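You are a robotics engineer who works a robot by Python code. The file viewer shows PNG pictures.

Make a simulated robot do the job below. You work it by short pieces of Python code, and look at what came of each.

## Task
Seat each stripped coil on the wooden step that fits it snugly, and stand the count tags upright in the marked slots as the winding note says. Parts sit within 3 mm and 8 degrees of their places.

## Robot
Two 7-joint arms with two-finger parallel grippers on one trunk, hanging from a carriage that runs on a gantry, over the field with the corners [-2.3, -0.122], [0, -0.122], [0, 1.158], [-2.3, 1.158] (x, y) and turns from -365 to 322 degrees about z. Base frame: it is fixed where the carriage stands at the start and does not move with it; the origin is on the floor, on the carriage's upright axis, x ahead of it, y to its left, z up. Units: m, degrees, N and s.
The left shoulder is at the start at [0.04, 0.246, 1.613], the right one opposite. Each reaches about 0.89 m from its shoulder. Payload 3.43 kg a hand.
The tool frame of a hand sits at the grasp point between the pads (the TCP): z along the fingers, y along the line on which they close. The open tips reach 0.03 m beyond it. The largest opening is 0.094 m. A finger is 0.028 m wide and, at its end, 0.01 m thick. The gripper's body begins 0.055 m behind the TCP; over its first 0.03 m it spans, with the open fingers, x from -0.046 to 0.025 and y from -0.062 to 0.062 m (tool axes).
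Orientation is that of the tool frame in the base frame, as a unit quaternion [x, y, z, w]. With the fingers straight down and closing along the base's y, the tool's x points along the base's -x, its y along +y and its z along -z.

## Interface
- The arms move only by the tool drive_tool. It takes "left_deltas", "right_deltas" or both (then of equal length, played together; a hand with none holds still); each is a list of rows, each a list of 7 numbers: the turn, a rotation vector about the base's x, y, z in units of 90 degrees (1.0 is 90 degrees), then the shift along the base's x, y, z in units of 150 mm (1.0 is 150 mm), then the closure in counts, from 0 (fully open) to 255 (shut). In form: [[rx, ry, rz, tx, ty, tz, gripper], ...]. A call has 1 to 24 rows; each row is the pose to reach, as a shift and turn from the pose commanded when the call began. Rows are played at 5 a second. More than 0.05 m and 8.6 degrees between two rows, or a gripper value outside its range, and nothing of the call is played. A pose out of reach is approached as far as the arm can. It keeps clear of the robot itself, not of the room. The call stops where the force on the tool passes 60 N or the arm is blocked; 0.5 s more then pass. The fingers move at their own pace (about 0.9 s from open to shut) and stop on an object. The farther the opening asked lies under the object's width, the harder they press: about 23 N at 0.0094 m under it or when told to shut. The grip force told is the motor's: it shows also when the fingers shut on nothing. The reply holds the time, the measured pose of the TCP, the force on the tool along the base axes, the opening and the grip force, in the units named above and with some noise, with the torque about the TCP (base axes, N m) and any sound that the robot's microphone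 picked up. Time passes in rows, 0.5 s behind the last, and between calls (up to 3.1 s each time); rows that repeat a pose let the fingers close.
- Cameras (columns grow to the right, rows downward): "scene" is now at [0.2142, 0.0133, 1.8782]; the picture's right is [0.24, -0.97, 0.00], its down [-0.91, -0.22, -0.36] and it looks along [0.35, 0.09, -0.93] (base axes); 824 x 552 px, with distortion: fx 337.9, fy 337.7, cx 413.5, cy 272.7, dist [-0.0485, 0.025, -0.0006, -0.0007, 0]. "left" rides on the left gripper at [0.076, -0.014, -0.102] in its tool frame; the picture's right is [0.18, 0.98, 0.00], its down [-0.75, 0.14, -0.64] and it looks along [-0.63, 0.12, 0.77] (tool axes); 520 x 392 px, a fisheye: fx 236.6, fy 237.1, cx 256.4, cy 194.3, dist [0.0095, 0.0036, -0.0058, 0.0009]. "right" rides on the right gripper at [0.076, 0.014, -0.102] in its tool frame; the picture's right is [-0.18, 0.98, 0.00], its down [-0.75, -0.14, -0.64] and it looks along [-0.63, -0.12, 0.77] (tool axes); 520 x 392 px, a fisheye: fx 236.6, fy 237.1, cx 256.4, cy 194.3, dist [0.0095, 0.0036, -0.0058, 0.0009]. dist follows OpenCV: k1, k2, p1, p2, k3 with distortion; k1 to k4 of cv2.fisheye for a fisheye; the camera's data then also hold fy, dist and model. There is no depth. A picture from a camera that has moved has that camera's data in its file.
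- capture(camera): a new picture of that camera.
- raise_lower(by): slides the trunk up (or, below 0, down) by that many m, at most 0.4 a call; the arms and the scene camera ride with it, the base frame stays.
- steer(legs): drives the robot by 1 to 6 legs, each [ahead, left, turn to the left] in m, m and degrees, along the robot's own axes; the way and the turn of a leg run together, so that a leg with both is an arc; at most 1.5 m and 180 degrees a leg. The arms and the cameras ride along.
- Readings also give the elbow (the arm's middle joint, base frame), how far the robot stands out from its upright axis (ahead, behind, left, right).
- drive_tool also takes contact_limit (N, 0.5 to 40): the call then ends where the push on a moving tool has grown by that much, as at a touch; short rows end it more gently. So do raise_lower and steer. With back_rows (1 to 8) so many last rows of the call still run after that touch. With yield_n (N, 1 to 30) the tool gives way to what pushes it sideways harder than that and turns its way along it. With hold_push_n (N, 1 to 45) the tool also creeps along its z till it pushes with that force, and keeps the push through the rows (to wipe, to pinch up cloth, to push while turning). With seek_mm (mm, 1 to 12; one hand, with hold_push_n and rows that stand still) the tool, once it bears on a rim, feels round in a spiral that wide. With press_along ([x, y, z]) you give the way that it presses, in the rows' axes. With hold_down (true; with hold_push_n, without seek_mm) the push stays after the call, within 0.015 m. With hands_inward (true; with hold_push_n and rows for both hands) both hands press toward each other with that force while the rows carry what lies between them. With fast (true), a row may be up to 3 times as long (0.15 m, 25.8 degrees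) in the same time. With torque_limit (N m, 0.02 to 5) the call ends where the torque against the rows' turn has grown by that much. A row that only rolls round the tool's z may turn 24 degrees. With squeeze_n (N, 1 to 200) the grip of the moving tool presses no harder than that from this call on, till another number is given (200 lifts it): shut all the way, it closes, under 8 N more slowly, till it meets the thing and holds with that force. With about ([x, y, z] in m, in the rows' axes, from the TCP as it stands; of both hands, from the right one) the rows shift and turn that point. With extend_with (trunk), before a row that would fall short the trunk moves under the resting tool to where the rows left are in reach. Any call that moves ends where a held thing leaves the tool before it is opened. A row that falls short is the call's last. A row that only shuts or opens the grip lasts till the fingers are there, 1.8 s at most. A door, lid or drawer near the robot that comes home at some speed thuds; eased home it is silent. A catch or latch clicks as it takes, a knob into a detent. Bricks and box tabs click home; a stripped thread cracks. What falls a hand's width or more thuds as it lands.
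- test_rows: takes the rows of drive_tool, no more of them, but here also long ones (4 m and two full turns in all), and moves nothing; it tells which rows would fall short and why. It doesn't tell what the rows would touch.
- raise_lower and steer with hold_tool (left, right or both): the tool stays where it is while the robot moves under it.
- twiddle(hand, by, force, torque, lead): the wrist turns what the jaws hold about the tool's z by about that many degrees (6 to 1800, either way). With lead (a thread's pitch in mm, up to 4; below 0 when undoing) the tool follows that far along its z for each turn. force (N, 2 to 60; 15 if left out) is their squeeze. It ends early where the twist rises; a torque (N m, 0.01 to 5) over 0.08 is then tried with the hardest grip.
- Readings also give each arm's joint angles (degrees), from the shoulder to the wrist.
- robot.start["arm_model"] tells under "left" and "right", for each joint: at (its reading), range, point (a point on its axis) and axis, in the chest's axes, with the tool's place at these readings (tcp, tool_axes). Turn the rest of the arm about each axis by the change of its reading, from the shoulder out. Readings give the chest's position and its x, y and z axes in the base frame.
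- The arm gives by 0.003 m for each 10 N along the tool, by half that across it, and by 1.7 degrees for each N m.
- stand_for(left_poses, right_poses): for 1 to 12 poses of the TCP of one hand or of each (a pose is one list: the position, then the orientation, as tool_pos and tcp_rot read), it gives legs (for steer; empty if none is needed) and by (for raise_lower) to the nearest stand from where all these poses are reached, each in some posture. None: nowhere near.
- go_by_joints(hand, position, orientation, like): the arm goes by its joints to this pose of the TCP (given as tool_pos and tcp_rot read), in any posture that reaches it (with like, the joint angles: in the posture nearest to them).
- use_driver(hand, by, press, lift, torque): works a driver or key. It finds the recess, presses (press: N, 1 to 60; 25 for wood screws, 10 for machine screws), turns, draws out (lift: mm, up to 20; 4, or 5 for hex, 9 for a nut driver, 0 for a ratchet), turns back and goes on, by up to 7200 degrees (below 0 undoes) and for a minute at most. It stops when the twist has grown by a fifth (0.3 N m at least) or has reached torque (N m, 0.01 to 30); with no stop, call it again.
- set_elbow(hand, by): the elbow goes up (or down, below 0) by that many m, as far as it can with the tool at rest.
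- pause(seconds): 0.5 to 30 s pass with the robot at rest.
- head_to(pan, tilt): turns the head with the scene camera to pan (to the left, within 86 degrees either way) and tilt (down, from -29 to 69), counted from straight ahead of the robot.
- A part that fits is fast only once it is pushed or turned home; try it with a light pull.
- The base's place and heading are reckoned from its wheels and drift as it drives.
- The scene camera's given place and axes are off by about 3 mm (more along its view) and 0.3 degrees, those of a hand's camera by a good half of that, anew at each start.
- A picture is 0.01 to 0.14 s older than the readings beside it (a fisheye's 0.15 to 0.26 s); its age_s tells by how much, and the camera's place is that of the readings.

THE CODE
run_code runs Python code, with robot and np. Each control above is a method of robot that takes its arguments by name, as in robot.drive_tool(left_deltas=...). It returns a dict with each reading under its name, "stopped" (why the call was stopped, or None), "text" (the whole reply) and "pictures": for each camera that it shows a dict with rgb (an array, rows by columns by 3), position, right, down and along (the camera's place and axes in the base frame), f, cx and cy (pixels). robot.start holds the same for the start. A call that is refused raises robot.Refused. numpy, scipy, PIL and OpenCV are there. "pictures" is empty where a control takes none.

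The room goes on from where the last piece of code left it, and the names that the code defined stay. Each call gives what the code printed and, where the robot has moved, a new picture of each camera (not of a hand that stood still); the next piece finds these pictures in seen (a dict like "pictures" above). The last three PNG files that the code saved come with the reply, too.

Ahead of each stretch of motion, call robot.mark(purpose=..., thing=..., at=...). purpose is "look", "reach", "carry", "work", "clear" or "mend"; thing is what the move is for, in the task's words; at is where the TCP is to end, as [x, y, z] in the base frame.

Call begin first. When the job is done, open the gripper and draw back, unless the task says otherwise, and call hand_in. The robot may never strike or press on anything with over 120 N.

Request:
begin()

```text
The code runs in /workdir/runs/start0.
time: 0.0
left_tool_pos: [0.4993, 0.0783, 1.115]
left_tcp_rot: [0.001, 1.0, -0.001, 0.0]
left_wrist_force: [0.4, -0.5, -0.2]
left_moment: [0.01, 0.01, 0.04]
left_width: 0.0941
left_finger_force: 0.1
left_joint angles: [15.5, -5.7, -19.0, 79.6, -2.0, -96.1, 21.8]
left_elbow: [0.1591, 0.2008, 1.3012]
right_tool_pos: [0.4734, -0.3689, 1.1425]
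right_tcp_rot: [0.0, 1.0, 0.0, 0.0]
right_wrist_force: [-0.9, 0.4, 0.4]
right_moment: [0.0, -0.01, 0.01]
right_width: 0.0941
right_finger_force: 0.0
right_joint angles: [9.9, 2.9, 15.1, 92.3, 0.8, -102.6, -16.1]
right_elbow: [0.1274, -0.27, 1.2877]
trunk travel left (down, up): [-0.766, 0.015]
robot x, y, heading: [0.0007, 0.0037, 0.2]
stands out: [0.549, 0.094, 0.309, 0.429]
chest position: [-0.0007, 0.0004, 1.6136]
chest axes: [[1.0, 0.0, 0.0], [0.0, 1.0, 0.0], [0.0, 0.0, 1.0]]
head pan, tilt: [13.8, 68.8]
at 0 s; pictures: scene, right, left
```

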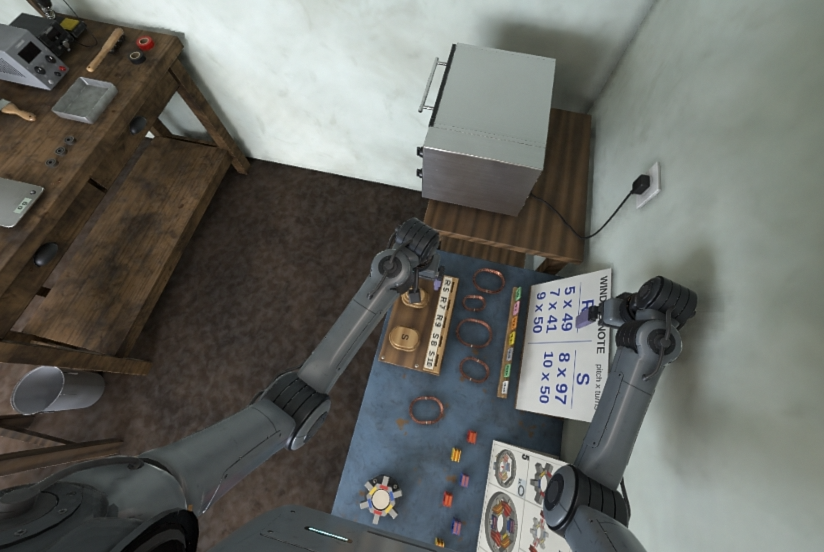

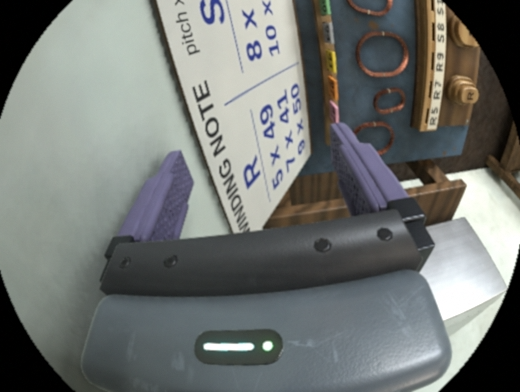

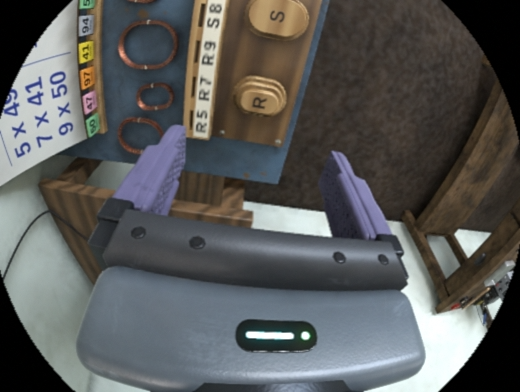

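```python
from PIL import Image
import cv2, os
print(os.getcwd())
s=robot.start
print([k for k in s])
for c,p in s['pictures'].items():
    print(c,{k:(v if k!='rgb' else v.shape) for k,v in p.items()})
    Image.fromarray(p['rgb']).save(f'{c}0.png')
def crop(p,box,sc,name,rot=0):
    im=Image.fromarray(p['rgb'] if isinstance(p,dict) else p).crop(box)
    im=im.resize((int(im.width*sc),int(im.height*sc)),Image.LANCZOS)
    if rot: im=im.rotate(rot,expand=True)
    im.save(name)
crop(s['pictures']['scene'],(360,240,630,460),4.5,'a.png')
crop(s['pictures']['left'],(50,0,350,200),4,'b.png')
crop(s['pictures']['right'],(280,0,500,180),5,'c.png')
print(s['arm_model'])
```

```text
/workdir/runs/start0
['stopped', 'text', 'time', 'left_tool_pos', 'left_tcp_rot', 'left_wrist_force', 'left_moment', 'left_width', 'left_finger_force', 'left_joint angles', 'left_elbow', 'right_tool_pos', 'right_tcp_rot', 'right_wrist_force', 'right_moment', 'right_width', 'right_finger_force', 'right_joint angles', 'right_elbow', 'trunk travel left (down, up)', 'robot x, y, heading', 'stands out', 'chest position', 'chest axes', 'head pan, tilt', 'pictures', 'arm_model']
scene {'position': array([0.2142, 0.0133, 1.8782]), 'right': array([ 0.2382, -0.9712,  0.    ]), 'down': array([-0.9052, -0.222 , -0.3624]), 'along': array([ 0.3519,  0.0863, -0.932 ]), 'f': 337.9, 'cx': 413.5, 'cy': 272.7, 'fy': 337.7, 'dist': array([-0.0485,  0.025 , -0.0006, -0.0007,  0.    ]), 'model': 'radial', 'age_s': 0.035, 'rgb': (552, 824, 3)}
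right {'position': array([ 0.3969, -0.3523,  1.2466]), 'right': array([ 1.843e-01,  9.829e-01, -3.000e-04]), 'down': array([ 0.7532, -0.141 ,  0.6425]), 'along': array([ 0.6314, -0.1186, -0.7663]), 'f': 236.6, 'cx': 256.4, 'cy': 194.3, 'fy': 237.1, 'dist': array([ 0.0095,  0.0036, -0.0058,  0.0009]), 'model': 'fisheye', 'age_s': 0.236, 'rgb': (392, 520, 3)}
left {'position': array([0.4229, 0.0635, 1.2174]), 'right': array([-0.1848,  0.9828,  0.0012]), 'down': array([0.7539, 0.141 , 0.6416]), 'along': array([ 0.6304,  0.1195, -0.767 ]), 'f': 236.6, 'cx': 256.4, 'cy': 194.3, 'fy': 237.1, 'dist': array([ 0.0095,  0.0036, -0.0058,  0.0009]), 'model': 'fisheye', 'age_s': 0.232, 'rgb': (392, 520, 3)}
{'left': {'at': [15.55, -5.72, -18.95, 79.58, -2.03, -96.13, 21.78], 'range': [[-66.0, 170.0], [-23.0, 147.0], [-147.0, 147.0], [2.0, 144.0], [-84.0, 84.0], [-115.0, 115.0], [-172.0, 172.0]], 'point': [[0.04, 0.1732, 0.0], [0.04, 0.2462, 0.0], [0.0671, 0.236, -0.0974], [0.1586, 0.2023, -0.3159], [0.4266, 0.106, -0.3168], [0.4987, 0.0772, -0.3084], [0.4987, 0.0772, -0.3634]], 'axis': [[0.0, -1.0, 0.0], [0.9634, 0.0, 0.2681], [-0.2667, 0.0997, 0.9586], [-0.3381, -0.9411, 0.0038], [-0.0991, 0.0396, 0.9943], [-0.3711, -0.9286, 0.0], [0.0, 0.0, 1.0]], 'slides': [False, False, False, False, False, False, False], 'tcp': [0.4987, 0.0772, -0.4984], 'tool_axes': [[-1.0, 0.0, 0.0], [0.0, 1.0, 0.0], [0.0, 0.0, -1.0]]}, 'right': {'at': [9.86, 2.87, 15.06, 92.29, 0.85, -102.55, -16.15], 'range': [[-66.0, 170.0], [-23.0, 147.0], [-147.0, 147.0], [2.0, 144.0], [-84.0, 84.0], [-115.0, 115.0], [-172.0, 172.0]], 'point': [[0.04, -0.1732, 0.0], [0.04, -0.2462, 0.0], [0.0574, -0.2513, -0.1], [0.1276, -0.2713, -0.3278], [0.4006, -0.346, -0.2968], [0.4739, -0.3672, -0.2798], [0.4739, -0.3672, -0.3348]],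 'axis': [[0.0, -1.0, 0.0], [-0.9852, 0.0, -0.1712], [0.171, -0.0501, -0.984], [-0.2643, -0.9644, 0.0032], [0.2087, -0.0604, -0.9761], [-0.2782, -0.9605, 0.0], [0.0, 0.0, -1.0]], 'slides': [False, False, False, False, False, False, False], 'tcp': [0.4739, -0.3672, -0.4698], 'tool_axes': [[-1.0, 0.0001, 0.0], [0.0001, 1.0, 0.0], [0.0, 0.0, -1.0]]}}
at 0 s; pictures: a.png, b.png, c.png
```

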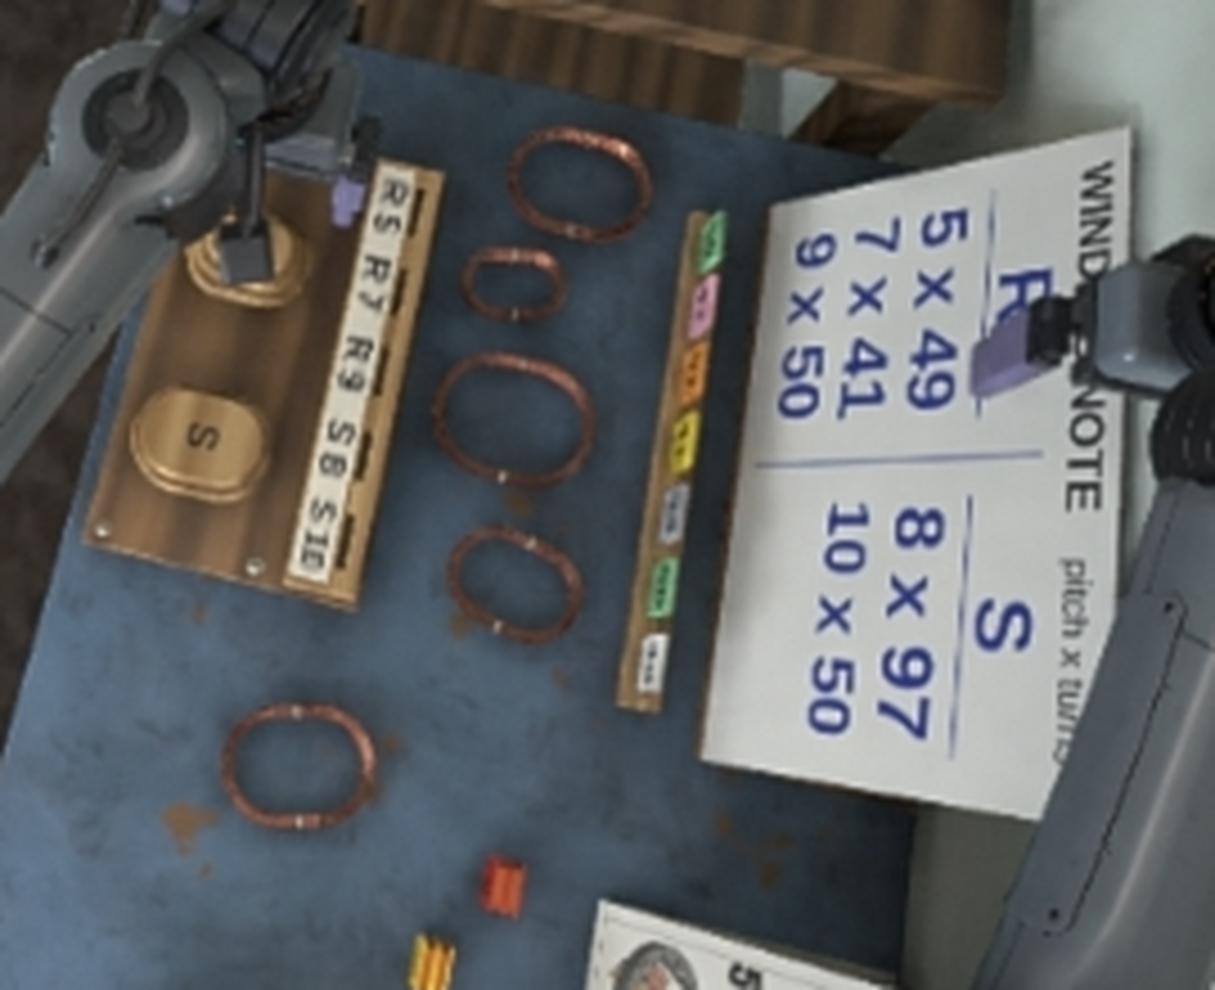

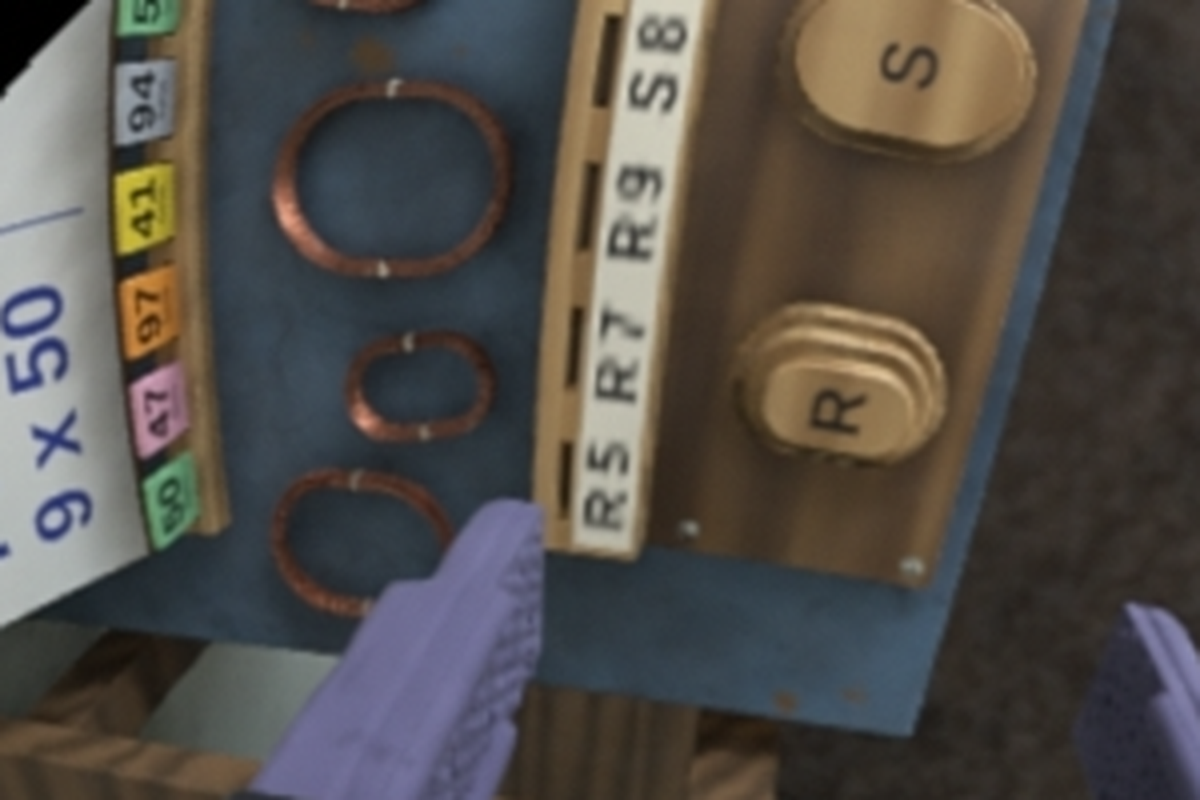

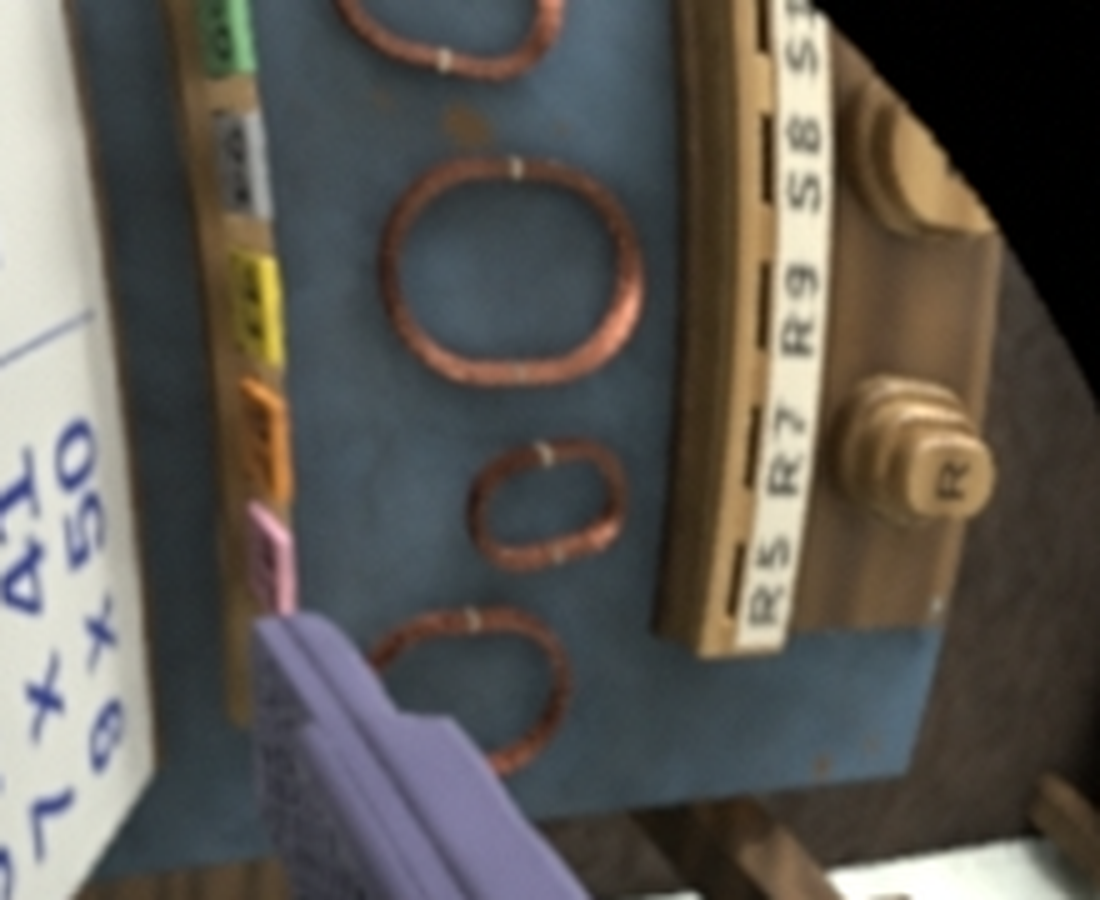

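```python
from scipy.spatial.transform import Rotation as Rot
from scipy.optimize import least_squares
np.set_printoptions(precision=4,suppress=True,linewidth=160)
def Rc(p):
    M=np.stack([p['right'],p['down'],p['along']],1).astype(float)
    u,_,vt=np.linalg.svd(M); return u@vt
def proj(p,X):
    X=np.asarray(X,float); sh=X.shape[:-1]
    c=(X.reshape(-1,3)-p['position'])@Rc(p); d=p['dist']
    if p['model']=='fisheye':
        r=np.hypot(c[:,0],c[:,1])+1e-12; th=np.arctan2(r,c[:,2])
        td=th*(1+d[0]*th**2+d[1]*th**4+d[2]*th**6+d[3]*th**8)
        x=td*c[:,0]/r; y=td*c[:,1]/r
    else:
        a=c[:,0]/c[:,2]; b=c[:,1]/c[:,2]; r2=a*a+b*b
        k=1+d[0]*r2+d[1]*r2**2+d[4]*r2**3
        x=a*k+2*d[2]*a*b+d[3]*(r2+2*a*a); y=b*k+d[2]*(r2+2*b*b)+2*d[3]*a*b
    return np.stack([p['f']*x+p['cx'],p['fy']*y+p['cy']],-1).reshape(*sh,2)
def ray(p,uv):
    uv=np.asarray(uv,float).reshape(-1,2); d=p['dist']
    x=(uv[:,0]-p['cx'])/p['f']; y=(uv[:,1]-p['cy'])/p['fy']
    if p['model']=='fisheye':
        td=np.hypot(x,y)+1e-12; th=td.copy()
        for _ in range(20): th=td/(1+d[0]*th**2+d[1]*th**4+d[2]*th**6+d[3]*th**8)
        c=np.stack([np.sin(th)*x/td,np.sin(th)*y/td,np.cos(th)],1)
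    else:
        K=np.array([[p['f'],0,p['cx']],[0,p['fy'],p['cy']],[0,0,1]])
        n=cv2.undistortPoints(uv.reshape(-1,1,2),K,np.array(d)).reshape(-1,2)
        c=np.c_[n,np.ones(len(n))]; c/=np.linalg.norm(c,axis=1)[:,None]
    return c@Rc(p).T
def onz(p,uv,z):
    r=ray(p,uv); t=(z-p['position'][2])/r[:,2]
    return (p['position']+r*t[:,None]).squeeze()
def tri(obs):
    A=np.zeros((3,3));b=np.zeros(3)
    for p,uv in obs:
        r=ray(p,uv)[0]; M=np.eye(3)-np.outer(r,r); A+=M; b+=M@p['position']
    X=np.linalg.solve(A,b)
    f=lambda X:np.concatenate([proj(p,X)-np.array(uv) for p,uv in obs])
    X=least_squares(f,X).x
    return X,f(X)
def cap(c,n=6):
    ps=[]
    for i in range(n):
        r=robot.capture(camera=c); ps.append(r['pictures'][c])
    p=dict(ps[-1]); p['rgb']=np.mean([q['rgb'].astype(float) for q in ps],0).round().astype(np.uint8)
    for k in ['position','right','down','along']: p[k]=np.mean([q[k] for q in ps],0)
    p['sd']=np.std([q['position'] for q in ps],0)
    return p
S0=cap('scene');L0=cap('left');R0=cap('right')
print(S0['sd'],L0['sd'],L0['position'],robot.capture(camera='left')['text'])
A=lambda u,v:(360+(u+.5)/4.5-.5,240+(v+.5)/4.5-.5)
B=lambda u,v:(50+(u+.5)/4-.5,(v+.5)/4-.5)
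C=lambda u,v:(280+(u+.5)/5-.5,(v+.5)/5-.5)
for n,o in dict(tie_small_near=[(S0,A(515,315)),(L0,B(408,342)),(R0,C(545,455))],
  tie_small_far=[(S0,A(515,255)),(L0,B(424,432)),(R0,C(558,556))],
  tie_big_near=[(S0,A(503,476)),(L0,B(394,88)),(R0,C(517,168))],
  Rletter=[(L0,B(838,410)),(R0,C(951,480))],
  Sletter=[(S0,A(202,437)),(L0,B(909,65))],
  R9=[(S0,A(352,378)),(L0,B(640,185)),(R0,C(800,285))],
  tablecorner=[(L0,B(912,736)),(R0,C(908,772))],
  yellow=[(S0,A(682,440)),(L0,B(146,208)),(R0,C(252,308))],
  screw=[(L0,B(911,567)),(R0,C(936,604))]).items():
    print(n,*tri(o))
```

```text
[0. 0. 0.] [0. 0. 0.] [0.4229 0.0635 1.2174] taken
tie_small_near [ 0.5414 -0.1074  0.8062] [-0.9687 -0.5923 -0.3915 -0.7567 -0.2611  0.5803]
tie_small_far [ 0.5857 -0.0988  0.8077] [-1.0904 -0.5367 -0.4936 -0.3762 -0.2555  0.198 ]
tie_big_near [ 0.4241 -0.1201  0.8058] [-0.9826 -0.4208 -0.3662 -1.0021 -0.3705  0.9373]
Rletter [0.5353 0.0896 0.8531] [ 0.1039 -0.4753 -0.0803  0.674 ]
Sletter [0.3966 0.0896 0.8264] [-0.8541 -0.1976 -0.4139 -0.0815]
R9 [ 0.4597 -0.002   0.836 ] [-0.9288 -0.216  -0.3069 -0.6431 -0.2668  0.7569]
tablecorner [0.7254 0.1688 0.8016] [ 0.0231 -0.1405  0.0181  0.179 ]
yellow [ 0.4721 -0.2366  0.8271] [-0.3155  0.2109 -0.1311 -0.6847 -0.0415  0.811 ]
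screw [0.6167 0.1413 0.8141] [ 0.1483 -0.709  -0.0187  0.9588]
at 0 s; pictures: none, as the robot has not moved
```

```python
def ortho(p,x0,x1,y0,y1,z,res=0.0005,grid=0.05,name=None,gain=1.0):
    # picture: right = -x, down = +y  (as a person at the bench front sees it)
    xs=np.arange(x1,x0,-res); ys=np.arange(y0,y1,res)
    X,Y=np.meshgrid(xs,ys); uv=proj(p,np.stack([X,Y,np.full_like(X,z)],-1)).astype(np.float32)
    im=cv2.remap(p['rgb'],uv[...,0],uv[...,1],cv2.INTER_CUBIC)
    im=np.clip(im*gain,0,255).astype(np.uint8)
    if grid:
        for gx in np.arange(np.ceil(x0/grid)*grid,x1,grid):
            c=int(round((x1-gx)/res)); im[::4,min(c,im.shape[1]-1)]=(255,255,0); cv2.putText(im,f'{gx:.3f}',(c+2,12),0,0.4,(255,255,0),1)
        for gy in np.arange(np.ceil(y0/grid)*grid,y1,grid):
            r=int(round((gy-y0)/res)); im[min(r,im.shape[0]-1),::4]=(255,255,0); cv2.putText(im,f'{gy:.3f}',(2,r-2),0,0.4,(255,255,0),1)
    if name: Image.fromarray(im).save(name)
    return im
ortho(S0,0.1,0.75,-0.33,0.2,0.805,name='a.png',gain=1.3)
ortho(L0,0.25,0.75,-0.3,0.2,0.805,name='b.png',gain=1.3)
ortho(R0,0.25,0.75,-0.33,0.2,0.805,name='c.png',gain=1.3);
```

```text
at 0 s; pictures: a.png, b.png, c.png
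```

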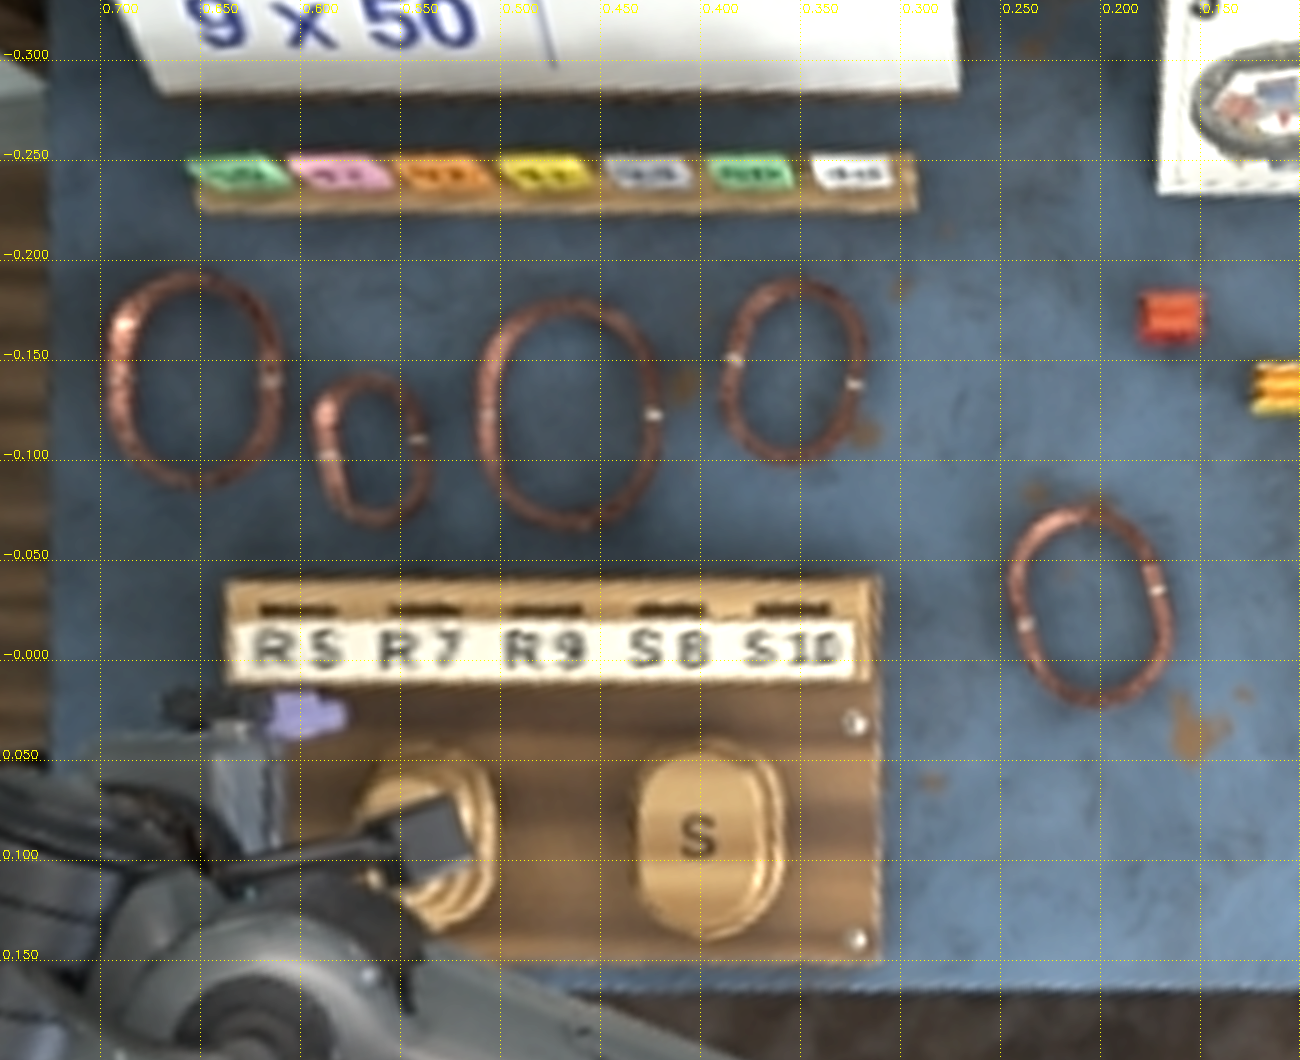

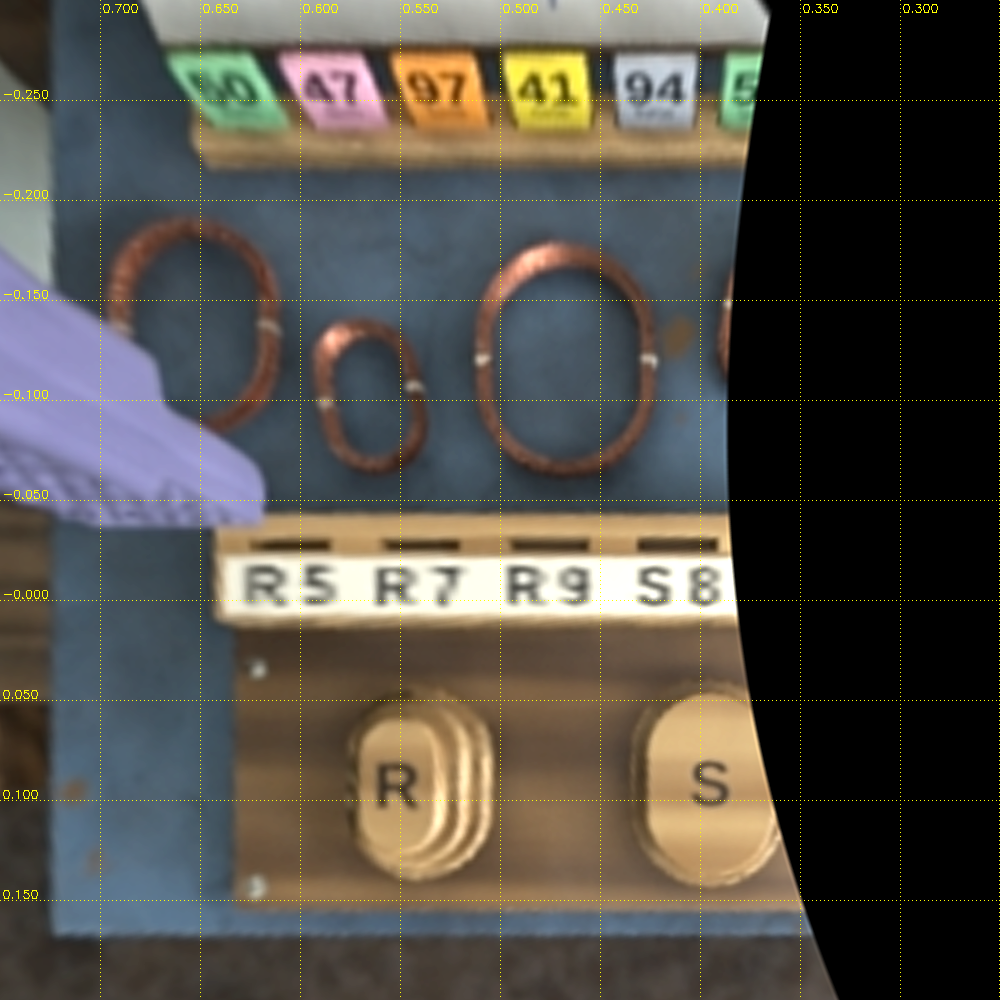

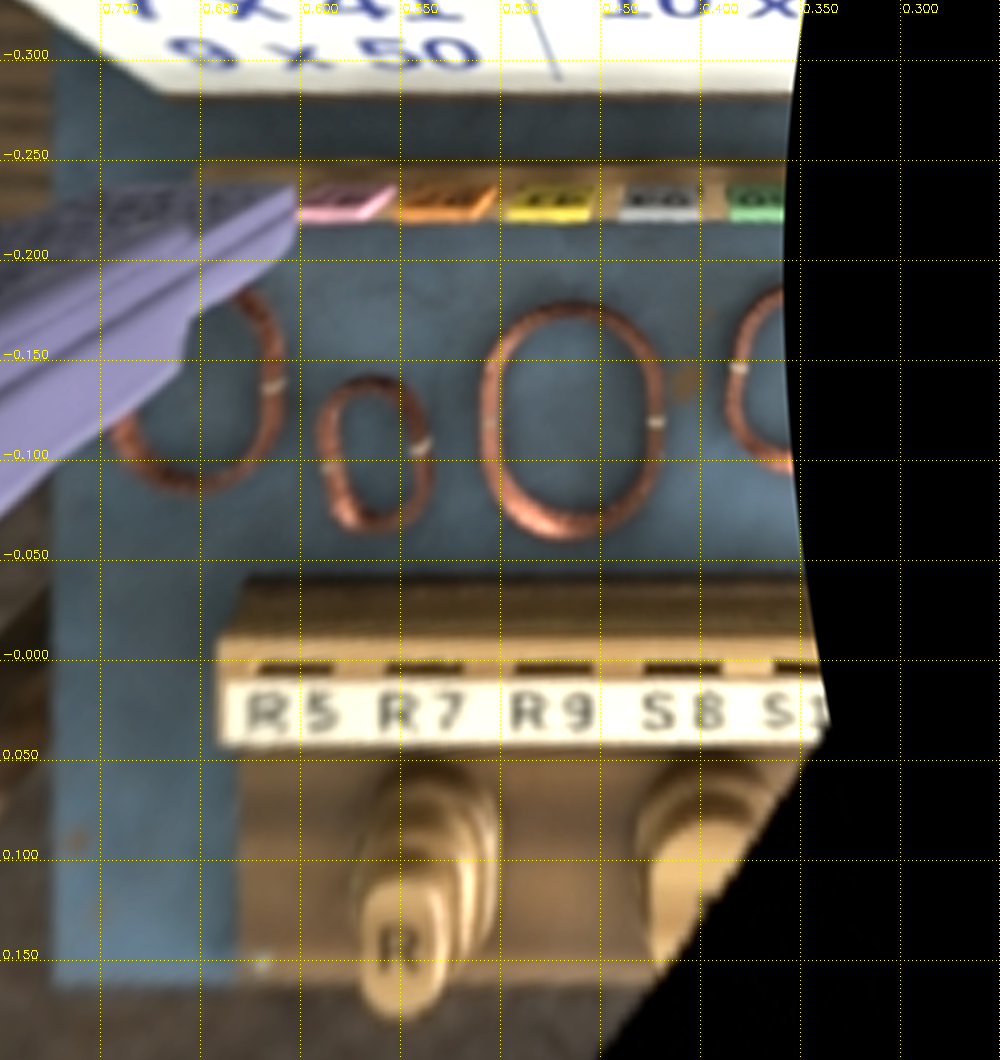

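```python
from scipy.ndimage import map_coordinates, gaussian_filter
def stadium(cx,cy,ang,r,h,n=96):
    # long axis along y turned by ang(deg); r radius, h half straight
    per=2*np.pi*r+4*h; s=(np.arange(n)+.5)/n*per; P=[];N=[]
    for t in s:
        if t<2*h: p=(r,-h+t);nn=(1,0)
        elif t<2*h+np.pi*r: a=(t-2*h)/r; nn=(np.cos(a),np.sin(a)); p=(r*nn[0],h+r*nn[1])
        elif t<4*h+np.pi*r: p=(-r,h-(t-2*h-np.pi*r)); nn=(-1,0)
        else: a=(t-4*h-np.pi*r)/r+np.pi; nn=(np.cos(a),np.sin(a)); p=(r*nn[0],-h+r*nn[1])
        P.append(p);N.append(nn)
    a=np.radians(ang); M=np.array([[np.cos(a),-np.sin(a)],[np.sin(a),np.cos(a)]])
    return np.array(P)@M.T+[cx,cy],np.array(N)@M.T
def sdist(P,cx,cy,ang,r,h):
    a=np.radians(ang); M=np.array([[np.cos(a),-np.sin(a)],[np.sin(a),np.cos(a)]])
    q=(P-[cx,cy])@M
    return np.hypot(q[:,0],np.maximum(np.abs(q[:,1])-h,0))-r
def samp(p,X,img=None):
    uv=proj(p,X); img=p['rgb'].astype(float) if img is None else img
    return np.stack([map_coordinates(img[...,k],[uv[...,1],uv[...,0]],order=1,cval=np.nan) for k in range(3)],-1)
def fitcoil(p,g,z,span=0.009,fix=None,it=3):
    g=np.array(g,float)
    for _ in range(it):
        P,N=stadium(*g); t=np.linspace(-span,span,91)
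        Q=P[:,None]+N[:,None]*t[None,:,None]; c=samp(p,np.concatenate([Q,np.full(Q.shape[:2]+(1,),z)],-1))
        red=(c[...,0]-c[...,2])/(c.sum(-1)+20); pts=[];ws=[]
        for i in range(len(P)):
            v=red[i]
            if np.isnan(v).any(): continue
            if max(v[:5].mean(),v[-5:].mean())>-0.02 or v.max()<0.06: continue
            if (c[i,[0,-1],0]>c[i,[0,-1],1]).any(): continue
            th=(v.max()+(v[:5].mean()+v[-5:].mean())/2)/2; k=np.where(v>th)[0]
            a,b=t[k[0]],t[k[-1]]; pts.append(P[i]+N[i]*(a+b)/2); ws.append(b-a)
        pts=np.array(pts)
        if fix is None: g=least_squares(lambda q:sdist(pts,*q),g,loss='soft_l1',f_scale=3e-4,x_scale=[1,1,1000,1,1]).x
        else: g=np.r_[least_squares(lambda q:sdist(pts,*q,*fix),g[:3],loss='soft_l1',f_scale=3e-4,x_scale=[1,1,1000]).x,fix]
    return g,len(pts),round(float(np.median(ws)),4),round(float(np.std(sdist(pts,*g))),5)
G={'R9':[0.653,-0.138,0,0.038,0.012],'R5':[0.563,-0.103,10,0.023,0.012],'S10':[0.466,-0.121,0,0.042,0.012],'R7':[0.353,-0.143,-11,0.031,0.012],'S8':[0.205,-0.027,13,0.035,0.012]}
for n,g in G.items():
    for cn,p in (('S',S0),('L',L0),('R',R0)):
        try: print(n,cn,*fitcoil(p,g,0.804))
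        except Exception as e: pass
print('note top',tri([(S0,A(1130,128)),(R0,(205,232))]))
print('note divider top',tri([(S0,A(1042,454)),(R0,(225,104))]),tri([(S0,A(756,465)),(R0,(297,62))]))
for uv in [(300,506),(400,537),(325,533)]:
    r=ray(S0,uv)[0]
    print(uv,[S0['position']+r*(x-S0['position'][0])/r[0] for x in (0.07,0.094,0.11)])
crop(S0,(0,400,560,552),2.2,'a.png')
```

```text
R9 S [ 0.6527 -0.1399 -0.728   0.037   0.0127] 42 0.0098 0.00019
R9 L [ 0.654  -0.1364  0.6681  0.0376  0.0123] 44 0.0095 0.00012
R9 R [ 0.6551 -0.1429  1.0934  0.0403  0.0156] 16 0.0093 0.00015
R5 S [0.5265 0.1251 9.4574 0.0236 0.2439] 7 0.0098 0.00011
R5 L [ 0.565  -0.1017 11.2728  0.022   0.0123] 87 0.0088 0.00021
R5 R [ 0.563  -0.1025  8.9214  0.0227  0.012 ] 62 0.0092 0.00014
S10 S [ 0.4666 -0.1229 -0.5612  0.0416  0.0126] 41 0.0096 0.00014
S10 L [ 0.4676 -0.1194  0.761   0.0406  0.0128] 79 0.0088 0.00017
S10 R [ 0.4644 -0.1208 -0.3677  0.041   0.0132] 56 0.0093 0.00019
R7 S [  0.3536  -0.1445 -10.4768   0.0299   0.0123] 89 0.0092 0.00019
R7 R [  0.3512  -0.1417 -10.913    0.0304   0.0117] 34 0.0096 0.00012
S8 S [ 0.2052 -0.0266 15.0743  0.0339  0.0122] 81 0.0096 0.0002
note top (array([ 0.7514, -0.5201,  0.9092]), array([ 8.0651, -0.7557,  5.4252, -3.4677]))
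note divider top (array([ 0.4671, -0.3985,  1.0096]), array([-0.1243,  0.497 ,  0.0394,  0.2051])) (array([ 0.4687, -0.2933,  0.8161]), array([-0.0356,  0.5481,  0.0898,  0.3079]))
(300, 506) [array([0.07  , 0.1159, 1.4135]), array([0.094 , 0.0988, 1.4909]), array([0.11  , 0.0875, 1.5424])]
(400, 537) [array([ 0.07  , -0.0064,  1.4172]), array([ 0.094 , -0.0031,  1.4939]), array([ 0.11  , -0.0009,  1.5451])]
(325, 533) [array([0.07  , 0.0712, 1.4657]), array([0.094 , 0.0615, 1.5343]), array([0.11  , 0.0551, 1.5801])]
at 0 s; pictures: a.png
```

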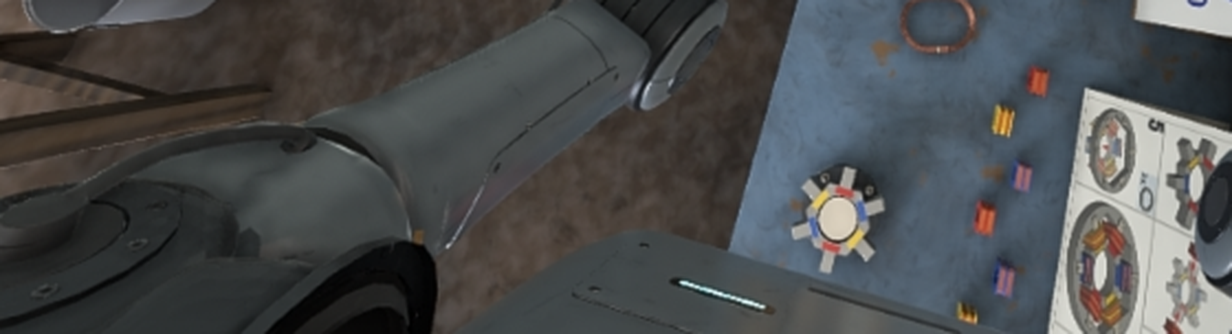

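```python
Q0=Rot.from_quat([0,1,0,0])
def ori(yaw): return Rot.from_euler('z',yaw,degrees=True)*Q0
def pose(x,y,z,yaw): return [x,y,z]+list(ori(yaw).as_quat())
P=[pose(0.653,-0.138,0.831,90),pose(0.535,0.09,0.843,90),pose(0.205,-0.027,0.831,105),pose(0.205,-0.027,0.91,105),pose(0.397,0.09,0.91,90),pose(0.625,-0.236,0.86,0),pose(0.32,-0.236,0.93,0),pose(0.35,-0.02,0.94,0)]
print(robot.stand_for(right_poses=P)['text'])
print(robot.stand_for(right_poses=P[1:])['text'])
last=robot.start
cmd={'left':[np.array(last['left_tool_pos'],float),Q0,0],'right':[np.array(last['right_tool_pos'],float),Q0,0]}
def counts(w): return float(np.clip((0.094-w)/0.094*255,0,255))
def plan(hand,pts,R=None,g=None,n=None,vmax=0.036,rad=0.03,rspan=(0,1),gspan=(0,1)):
    p0,R0_,g0=cmd[hand]; R=R0_ if R is None else R; g=g0 if g is None else g
    W=[p0]+[np.array(q,float) for q in pts]; D=[W[0]]
    for i in range(1,len(W)-1):
        a,b,c=W[i-1],W[i],W[i+1]; la,lc=np.linalg.norm(a-b),np.linalg.norm(c-b)
        s_=b+(a-b)/la*min(rad,la*.5); e=b+(c-b)/lc*min(rad,lc*.5)
        for t in np.linspace(0,1,12): D.append((1-t)**2*s_+2*t*(1-t)*b+t*t*e)
    D.append(W[-1]); D=np.array(D); L=np.r_[0,np.cumsum(np.linalg.norm(np.diff(D,axis=0),axis=1))]
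    rv=(R*R0_.inv()).as_rotvec(degrees=True)
    if n is None: n=int(min(24,max(3,np.ceil(L[-1]*1.5/vmax),np.ceil(np.linalg.norm(rv)*1.5/8.0/(rspan[1]-rspan[0])))))
    rows=[]
    for k in range(1,n+1):
        t=k/n; u=3*t*t-2*t**3
        p=np.array([np.interp(u*L[-1],L,D[:,j]) for j in range(3)])
        ur=np.clip((u-rspan[0])/(rspan[1]-rspan[0]),0,1); ug=np.clip((u-gspan[0])/(gspan[1]-gspan[0]),0,1)
        rows.append([*map(float,rv*ur/90),*map(float,(p-p0)/0.15),float(g0+(g-g0)*ug)])
    return rows,[W[-1],R,g]
def rep(r,h='right'):
    q=Rot.from_quat(r[h+'_tcp_rot'])*Q0.inv()
    print(h,'pos',r[h+'_tool_pos'],'rpy',q.as_euler('xyz',degrees=True).round(2),'F',r[h+'_wrist_force'],'M',r[h+'_moment'],'w',r[h+'_width'],'gf',r[h+'_finger_force'],'stop',r['stopped'])
    known=('time','left_','right_','trunk tr','robot x','stands','chest','head')
    for l in r['text'].split('\n'):
        if not l.startswith(known) or 'mean' in l: print('   |',l)
def go(pts,R=None,g=None,hand='right',hold=0,kw={},**k):
    global last
    rows,end=plan(hand,pts,R,g,**k); rows+= [rows[-1]]*hold
    last=robot.drive_tool(**{hand+'_deltas':rows},**kw)
    cmd[hand]=end
    if last['stopped']: cmd[hand][0]=np.array(last[hand+'_tool_pos'],float)
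    rep(last,hand); return last
rr,_=plan('right',[(0.653,-0.138,1.235)],ori(90),n=18); lr,_=plan('left',[(0.42,0.37,1.20)],n=18)
print(robot.test_rows(right_deltas=rr,left_deltas=lr)['text'])
rr2,_=plan('right',[(0.653,-0.138,1.15)],ori(90),n=18)
print(robot.test_rows(right_deltas=rr2,left_deltas=lr)['text'])
rr2,_=plan('right',[(0.205,-0.027,1.22)],ori(105),n=18)
print(robot.test_rows(right_deltas=rr2,left_deltas=lr)['text'])
```

```text
legs: [[0.0, 0.0, 60.0]]
by: -0.2
legs: []
by: -0.6
left hand would fall short: row 10, 11, 12, 13, 14, 15, 16, 17, 18 (row 10: the arm would meet the robot's body; short by 0.024 m and 0.0 degrees; another posture of the arm reaches the last pose; with extend_with the robot looks for a place from which the rows are in reach)
left hand would fall short: row 10, 11, 12, 13, 14, 15, 16, 17, 18 (row 10: the arm would meet the robot's body; short by 0.024 m and 0.0 degrees; another posture of the arm reaches the last pose; with extend_with the robot looks for a place from which the rows are in reach)
left hand would fall short: row 10, 11, 12, 13, 14, 15, 16, 17, 18 (row 10: the arm would meet the robot's body; short by 0.024 m and 0.0 degrees; another posture of the arm reaches the last pose; with extend_with the robot looks for a place from which the rows are in reach)
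right hand would fall short: row 16, 17, 18 (row 16: joint 6 at its end (1 is at the shoulder); short by 0.015 m and 3.0 degrees; another posture of the arm reaches the last pose; with extend_with the robot looks for a place from which the rows are in reach)
at 0 s; pictures: scene
```

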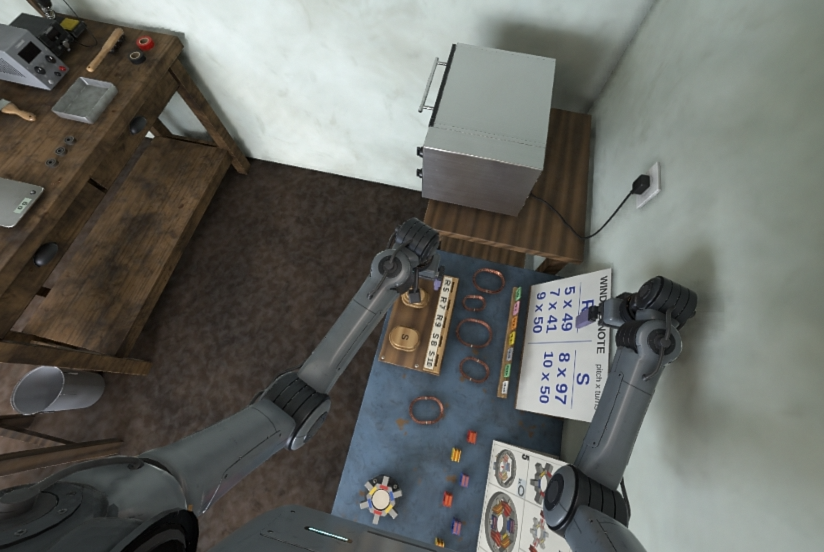

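```python
AM=robot.start['arm_model']
def fk(h,q):
    m=AM[h]; R=np.eye(3); t=np.zeros(3); pts=[]
    for i in range(7):
        p=np.array(m['point'][i]); pts.append(R@p+t)
        Ri=Rot.from_rotvec(np.array(m['axis'][i])*np.radians(q[i]-m['at'][i])).as_matrix()
        t=t+R@(p-Ri@p); R=R@Ri
    return R@np.array(m['tcp'])+t,R@np.array(m['tool_axes']).T,np.array(pts)
def ik(h,pos,R,zc,q0=None):
    m=AM[h]; lo,hi=np.array(m['range']).T; q0=np.array(m['at'] if q0 is None else q0,float)
    def f(q):
        p,Rm,_=fk(h,q); return np.r_[(p+[0,0,zc]-pos)*1000,(Rot.from_matrix(Rm)*R.inv()).as_rotvec(degrees=True)*2,0.01*(q[[1,4]]-q0[[1,4]])]
    s_=least_squares(f,q0,bounds=(lo,hi)); return s_.x,np.linalg.norm(s_.fun[:6])
T={'A':(0.653,-0.138,0.831,90),'D':(0.353,-0.143,0.831,79),'Dh':(0.353,-0.143,0.90,79),'Rf':(0.535,0.09,0.843,90),'C':(0.466,-0.121,0.831,90),'E':(0.205,-0.027,0.831,105),'Eh':(0.205,-0.027,0.89,105),'Sf':(0.397,0.09,0.89,90),'tagfar':(0.625,-0.236,0.86,0),'tagnear':(0.32,-0.236,0.91,0),'slotnear':(0.35,-0.02,0.91,0),'slotfar':(0.59,-0.02,0.87,0)}
for h in ('right','left'):
  for zc in (1.30,1.36,1.42):
    print(h,zc)
    for n,t in T.items():
        if h=='left' and n not in('C','E','Eh','Sf','Rf','D'): continue
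        q,e=ik(h,np.array(t[:3]),ori(t[3]-(180 if h=='left' else 0)),zc); print('  ',n,q.round(0),round(e,1),(fk(h,q)[2][3]+[0,0,zc]).round(2))
for tgt,yaw in [((0.45,0.37,1.115),0),((0.42,0.40,1.14),0),((0.48,0.38,1.18),0)]:
    lr,_=plan('left',[tgt],ori(yaw),n=18); print(tgt,robot.test_rows(left_deltas=lr)['text'])
```

```text
right 1.3
   A [ 46.  -7.  -7.  38.  -0. -84. -80.] 0.0 [ 0.3  -0.2   1.09]
   D [  -9.    3.  -18.  114.    1. -104.  -61.] 0.0 [ 0.01 -0.26  0.96]
   Dh [  -7.    2.  -18.  123.    0. -115.  -61.] 1.8 [ 0.03 -0.25  0.96]
   Rf [ 34. -21. -28.  53.  -1. -91. -55.] 0.0 [ 0.24 -0.11  1.06]
   C [   9.   -2.  -17.   94.    2. -103.  -75.] 0.0 [ 0.12 -0.22  0.97]
   E [ -13.   15.  -50.  123.   -2. -103.  -51.] 0.0 [-0.01 -0.31  0.97]
   Eh [ -12.   13.  -50.  130.   -3. -113.  -51.] 0.0 [-0.01 -0.3   0.97]
   Sf [  14.  -12.  -43.   90.    3. -109.  -49.] 0.0 [ 0.14 -0.15  0.99]
   tagfar [ 36.  -1.  -1.  60.   1. -96.   0.] 0.0 [ 0.26 -0.24  1.04]
   tagnear [ -16.    1.   -2.  132.    0. -115.    2.] 3.2 [-0.02 -0.25  0.97]
   slotnear [   1.   -1.  -36.  115.    0. -115.   36.] 4.3 [ 0.07 -0.22  0.96]
   slotfar [ 36. -13. -18.  59.   1. -96.  22.] 0.0 [ 0.25 -0.16  1.05]
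right 1.36
   A [ 56.  -8.  -6.  10.   0. -65. -80.] 3.4 [ 0.33 -0.19  1.2 ]
   D [-10.   3. -18. 106.   1. -95. -61.] 0.0 [ 0.01 -0.26  1.02]
   Dh [  -9.    3.  -18.  116.    1. -106.  -61.] 0.0 [ 0.02 -0.26  1.02]
   Rf [ 37. -22. -27.  38.  -2. -80. -54.] 0.0 [ 0.25 -0.11  1.13]
   C [  8.  -2. -16.  85.   1. -94. -74.] 0.0 [ 0.12 -0.22  1.03]
   E [-13.  16. -51. 114.  -1. -93. -52.] 0.0 [-0.01 -0.32  1.03]
   Eh [ -13.   15.  -50.  122.   -2. -103.  -51.] 0.0 [-0.01 -0.31  1.03]
   Sf [  13.  -12.  -43.   83.    2. -100.  -48.] 0.0 [ 0.13 -0.16  1.05]
   tagfar [ 37.  -1.  -1.  49.   0. -86.   1.] 0.0 [ 0.27 -0.24  1.11]
   tagnear [ -18.    1.   -3.  124.    2. -106.    1.] 0.0 [-0.03 -0.25  1.03]
   slotnear [   0.    0.  -37.  108.    1. -108.   35.] 0.0 [ 0.07 -0.23  1.02]
   slotfar [ 37. -14. -18.  47.  -1. -86.  23.] 0.0 [ 0.26 -0.16  1.12]
right 1.42
   A [ 50.  -8.  -6.  10.   0. -52. -80.] 22.2 [ 0.32 -0.2   1.23]
   D [-10.   3. -18.  95.   1. -85. -61.] 0.0 [ 0.01 -0.25  1.08]
   Dh [-10.   3. -18. 107.   1. -96. -61.] 0.0 [ 0.01 -0.26  1.08]
   Rf [ 44. -23. -29.  16. -10. -61. -44.] 7.1 [ 0.27 -0.1   1.22]
   C [  9.  -3. -16.  74.   0. -84. -74.] 0.0 [ 0.12 -0.22  1.09]
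   E [-12.  15. -52. 103.   1. -84. -53.] 0.0 [-0.01 -0.31  1.09]
   Eh [-13.  16. -51. 113.  -1. -93. -52.] 0.0 [-0.01 -0.32  1.09]
   Sf [ 13. -12. -42.  74.   0. -91. -47.] 0.0 [ 0.13 -0.16  1.11]
   tagfar [ 42.  -1.  -1.  30.   0. -72.   1.] 0.0 [ 0.29 -0.24  1.19]
   tagnear [-19.   1.  -2. 116.   1. -97.   1.] 0.0 [-0.04 -0.25  1.09]
   slotnear [ -1.   1. -36. 100.   1. -98.  35.] 0.0 [ 0.06 -0.23  1.08]
   slotfar [ 43. -15. -17.  27.  -2. -72.  24.] 0.0 [ 0.28 -0.15  1.2 ]
left 1.3
   D [  12.  -15.  -49.   81.   -2. -100.  -49.] 0.0 [0.13 0.14 0.99]
   Rf [  21.   -7.  -16.   78.   -2. -100.  -71.] 0.0 [0.19 0.2  1.  ]
   C [ 24. -19. -36.  64.  -2. -94. -47.] 0.0 [0.19 0.12 1.02]
   E [  -8.    9.  -56.  116.   -5. -104.  -14.] 0.0 [0.01 0.27 0.96]
   Eh [  -7.    6.  -56.  123.   -5. -114.  -14.] 0.0 [0.02 0.26 0.96]
   Sf [   2.   -2.  -22.  111.   -3. -114.  -65.] 0.0 [0.08 0.22 0.96]
left 1.36
   D [ 12. -14. -49.  72.  -2. -91. -48.] 0.0 [0.13 0.14 1.05]
   Rf [ 21.  -6. -16.  69.  -2. -91. -71.] 0.0 [0.19 0.2  1.06]
   C [ 26. -20. -36.  52.  -3. -84. -46.] 0.0 [0.2  0.11 1.09]
   E [ -7.  10. -57. 107.  -3. -95. -14.] 0.0 [0.02 0.28 1.02]
   Eh [  -8.    9.  -56.  116.   -5. -104.  -14.] 0.0 [0.01 0.27 1.02]
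   Sf [  -0.   -1.  -22.  104.   -3. -104.  -64.] 0.0 [0.07 0.23 1.02]
left 1.42
   D [ 14. -16. -49.  59.  -3. -80. -47.] 0.0 [0.14 0.13 1.11]
   Rf [ 23.  -7. -16.  56.  -2. -80. -70.] 0.0 [0.2  0.2  1.12]
   C [ 31. -23. -35.  32.  -4. -70. -45.] 0.0 [0.22 0.1  1.17]
   E [ -6.  10. -58.  97.  -2. -85. -15.] 0.0 [0.02 0.28 1.08]
   Eh [ -7.  10. -57. 107.  -3. -95. -14.] 0.0 [0.02 0.28 1.08]
   Sf [ -1.   0. -23.  95.  -3. -95. -65.] 0.0 [0.06 0.23 1.08]
(0.45, 0.37, 1.115) every row is in reach
(0.42, 0.4, 1.14) left hand would fall short: row 12, 13, 14, 15, 16, 17, 18 (row 12: the arm would meet the robot's body; short by 0.026 m and 0.0 degrees; another posture of the arm reaches the last pose; with extend_with the robot looks for a place from which the rows are in reach)
(0.48, 0.38, 1.18) left hand would fall short: row 11, 12, 13, 14, 15, 16, 17, 18 (row 11: the arm would meet the robot's body; short by 0.017 m and 0.0 degrees; another posture of the arm reaches the last pose; with extend_with the robot looks for a place from which the rows are in reach)
at 0 s; pictures: scene
```

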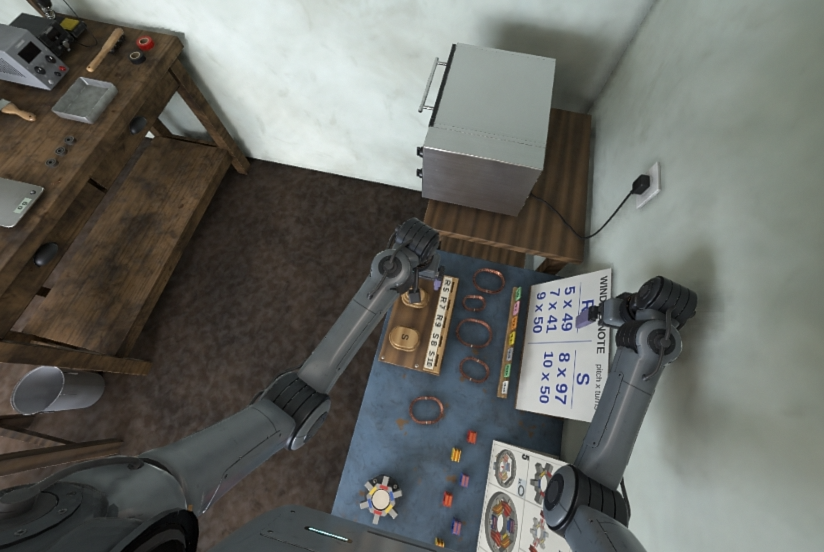

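```python
def dry(seq,zc,hand='right'):
    dz=last['chest position'][2]-zc; p0,R0_,_=cmd[hand]
    rows=[[*map(float,(ori(t[3])*R0_.inv()).as_rotvec(degrees=True)/90),*map(float,(np.array(t[:3])+[0,0,dz]-p0)/0.15),0] for t in seq]
    print(robot.test_rows(**{hand+'_deltas':rows})['text'])
def up(t,z): return (t[0],t[1],z,t[3])
Bq=(0.563,-0.103,0.831,100)
for zc in (1.31,1.33):
    dry([up(T['A'],.91),T['A'],up(T['A'],.90),up(T['Rf'],.90),T['Rf'],up(T['Rf'],.9),T['Dh'],T['D'],T['Dh'],up(T['Rf'],.9),T['Rf'],up(T['Rf'],.9),up(Bq,.9),Bq,up(Bq,.9),up(T['Rf'],.9)],zc)
dry([up(T['Rf'],.95),up(T['C'],.9),T['C'],up(T['C'],.9),T['Sf'],up(T['Sf'],.84),T['Sf'],T['Eh'],T['E'],T['Eh'],T['Sf'],T['tagnear'],up(T['tagnear'],.86),T['tagnear'],up(T['slotfar'],.91),T['slotfar'],T['tagfar'],T['slotnear'],T['tagnear']],1.40)
```

```text
right hand would fall short: row 4, 5, 6, 7, 10, 11, 12, 13, 16 (row 4: the arm would meet the other arm; short by 0.083 m and 0.0 degrees; the last pose is in reach with the trunk moved by -0.2 m; with extend_with the robot looks for a place from which the rows are in reach)
right hand would fall short: row 4, 5, 6, 7, 10, 11, 12, 13, 16 (row 4: the arm would meet the other arm; short by 0.083 m and 0.0 degrees; the last pose is in reach with the trunk moved by -0.2 m; with extend_with the robot looks for a place from which the rows are in reach)
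right hand would fall short: row 1, 2, 5, 6, 7, 8, 11, 12 (row 1: the arm would meet the robot's body; short by 0.094 m and 18.0 degrees; another posture of the arm reaches the last pose; with extend_with the robot looks for a place from which the rows are in reach)
at 0 s; pictures: scene
```

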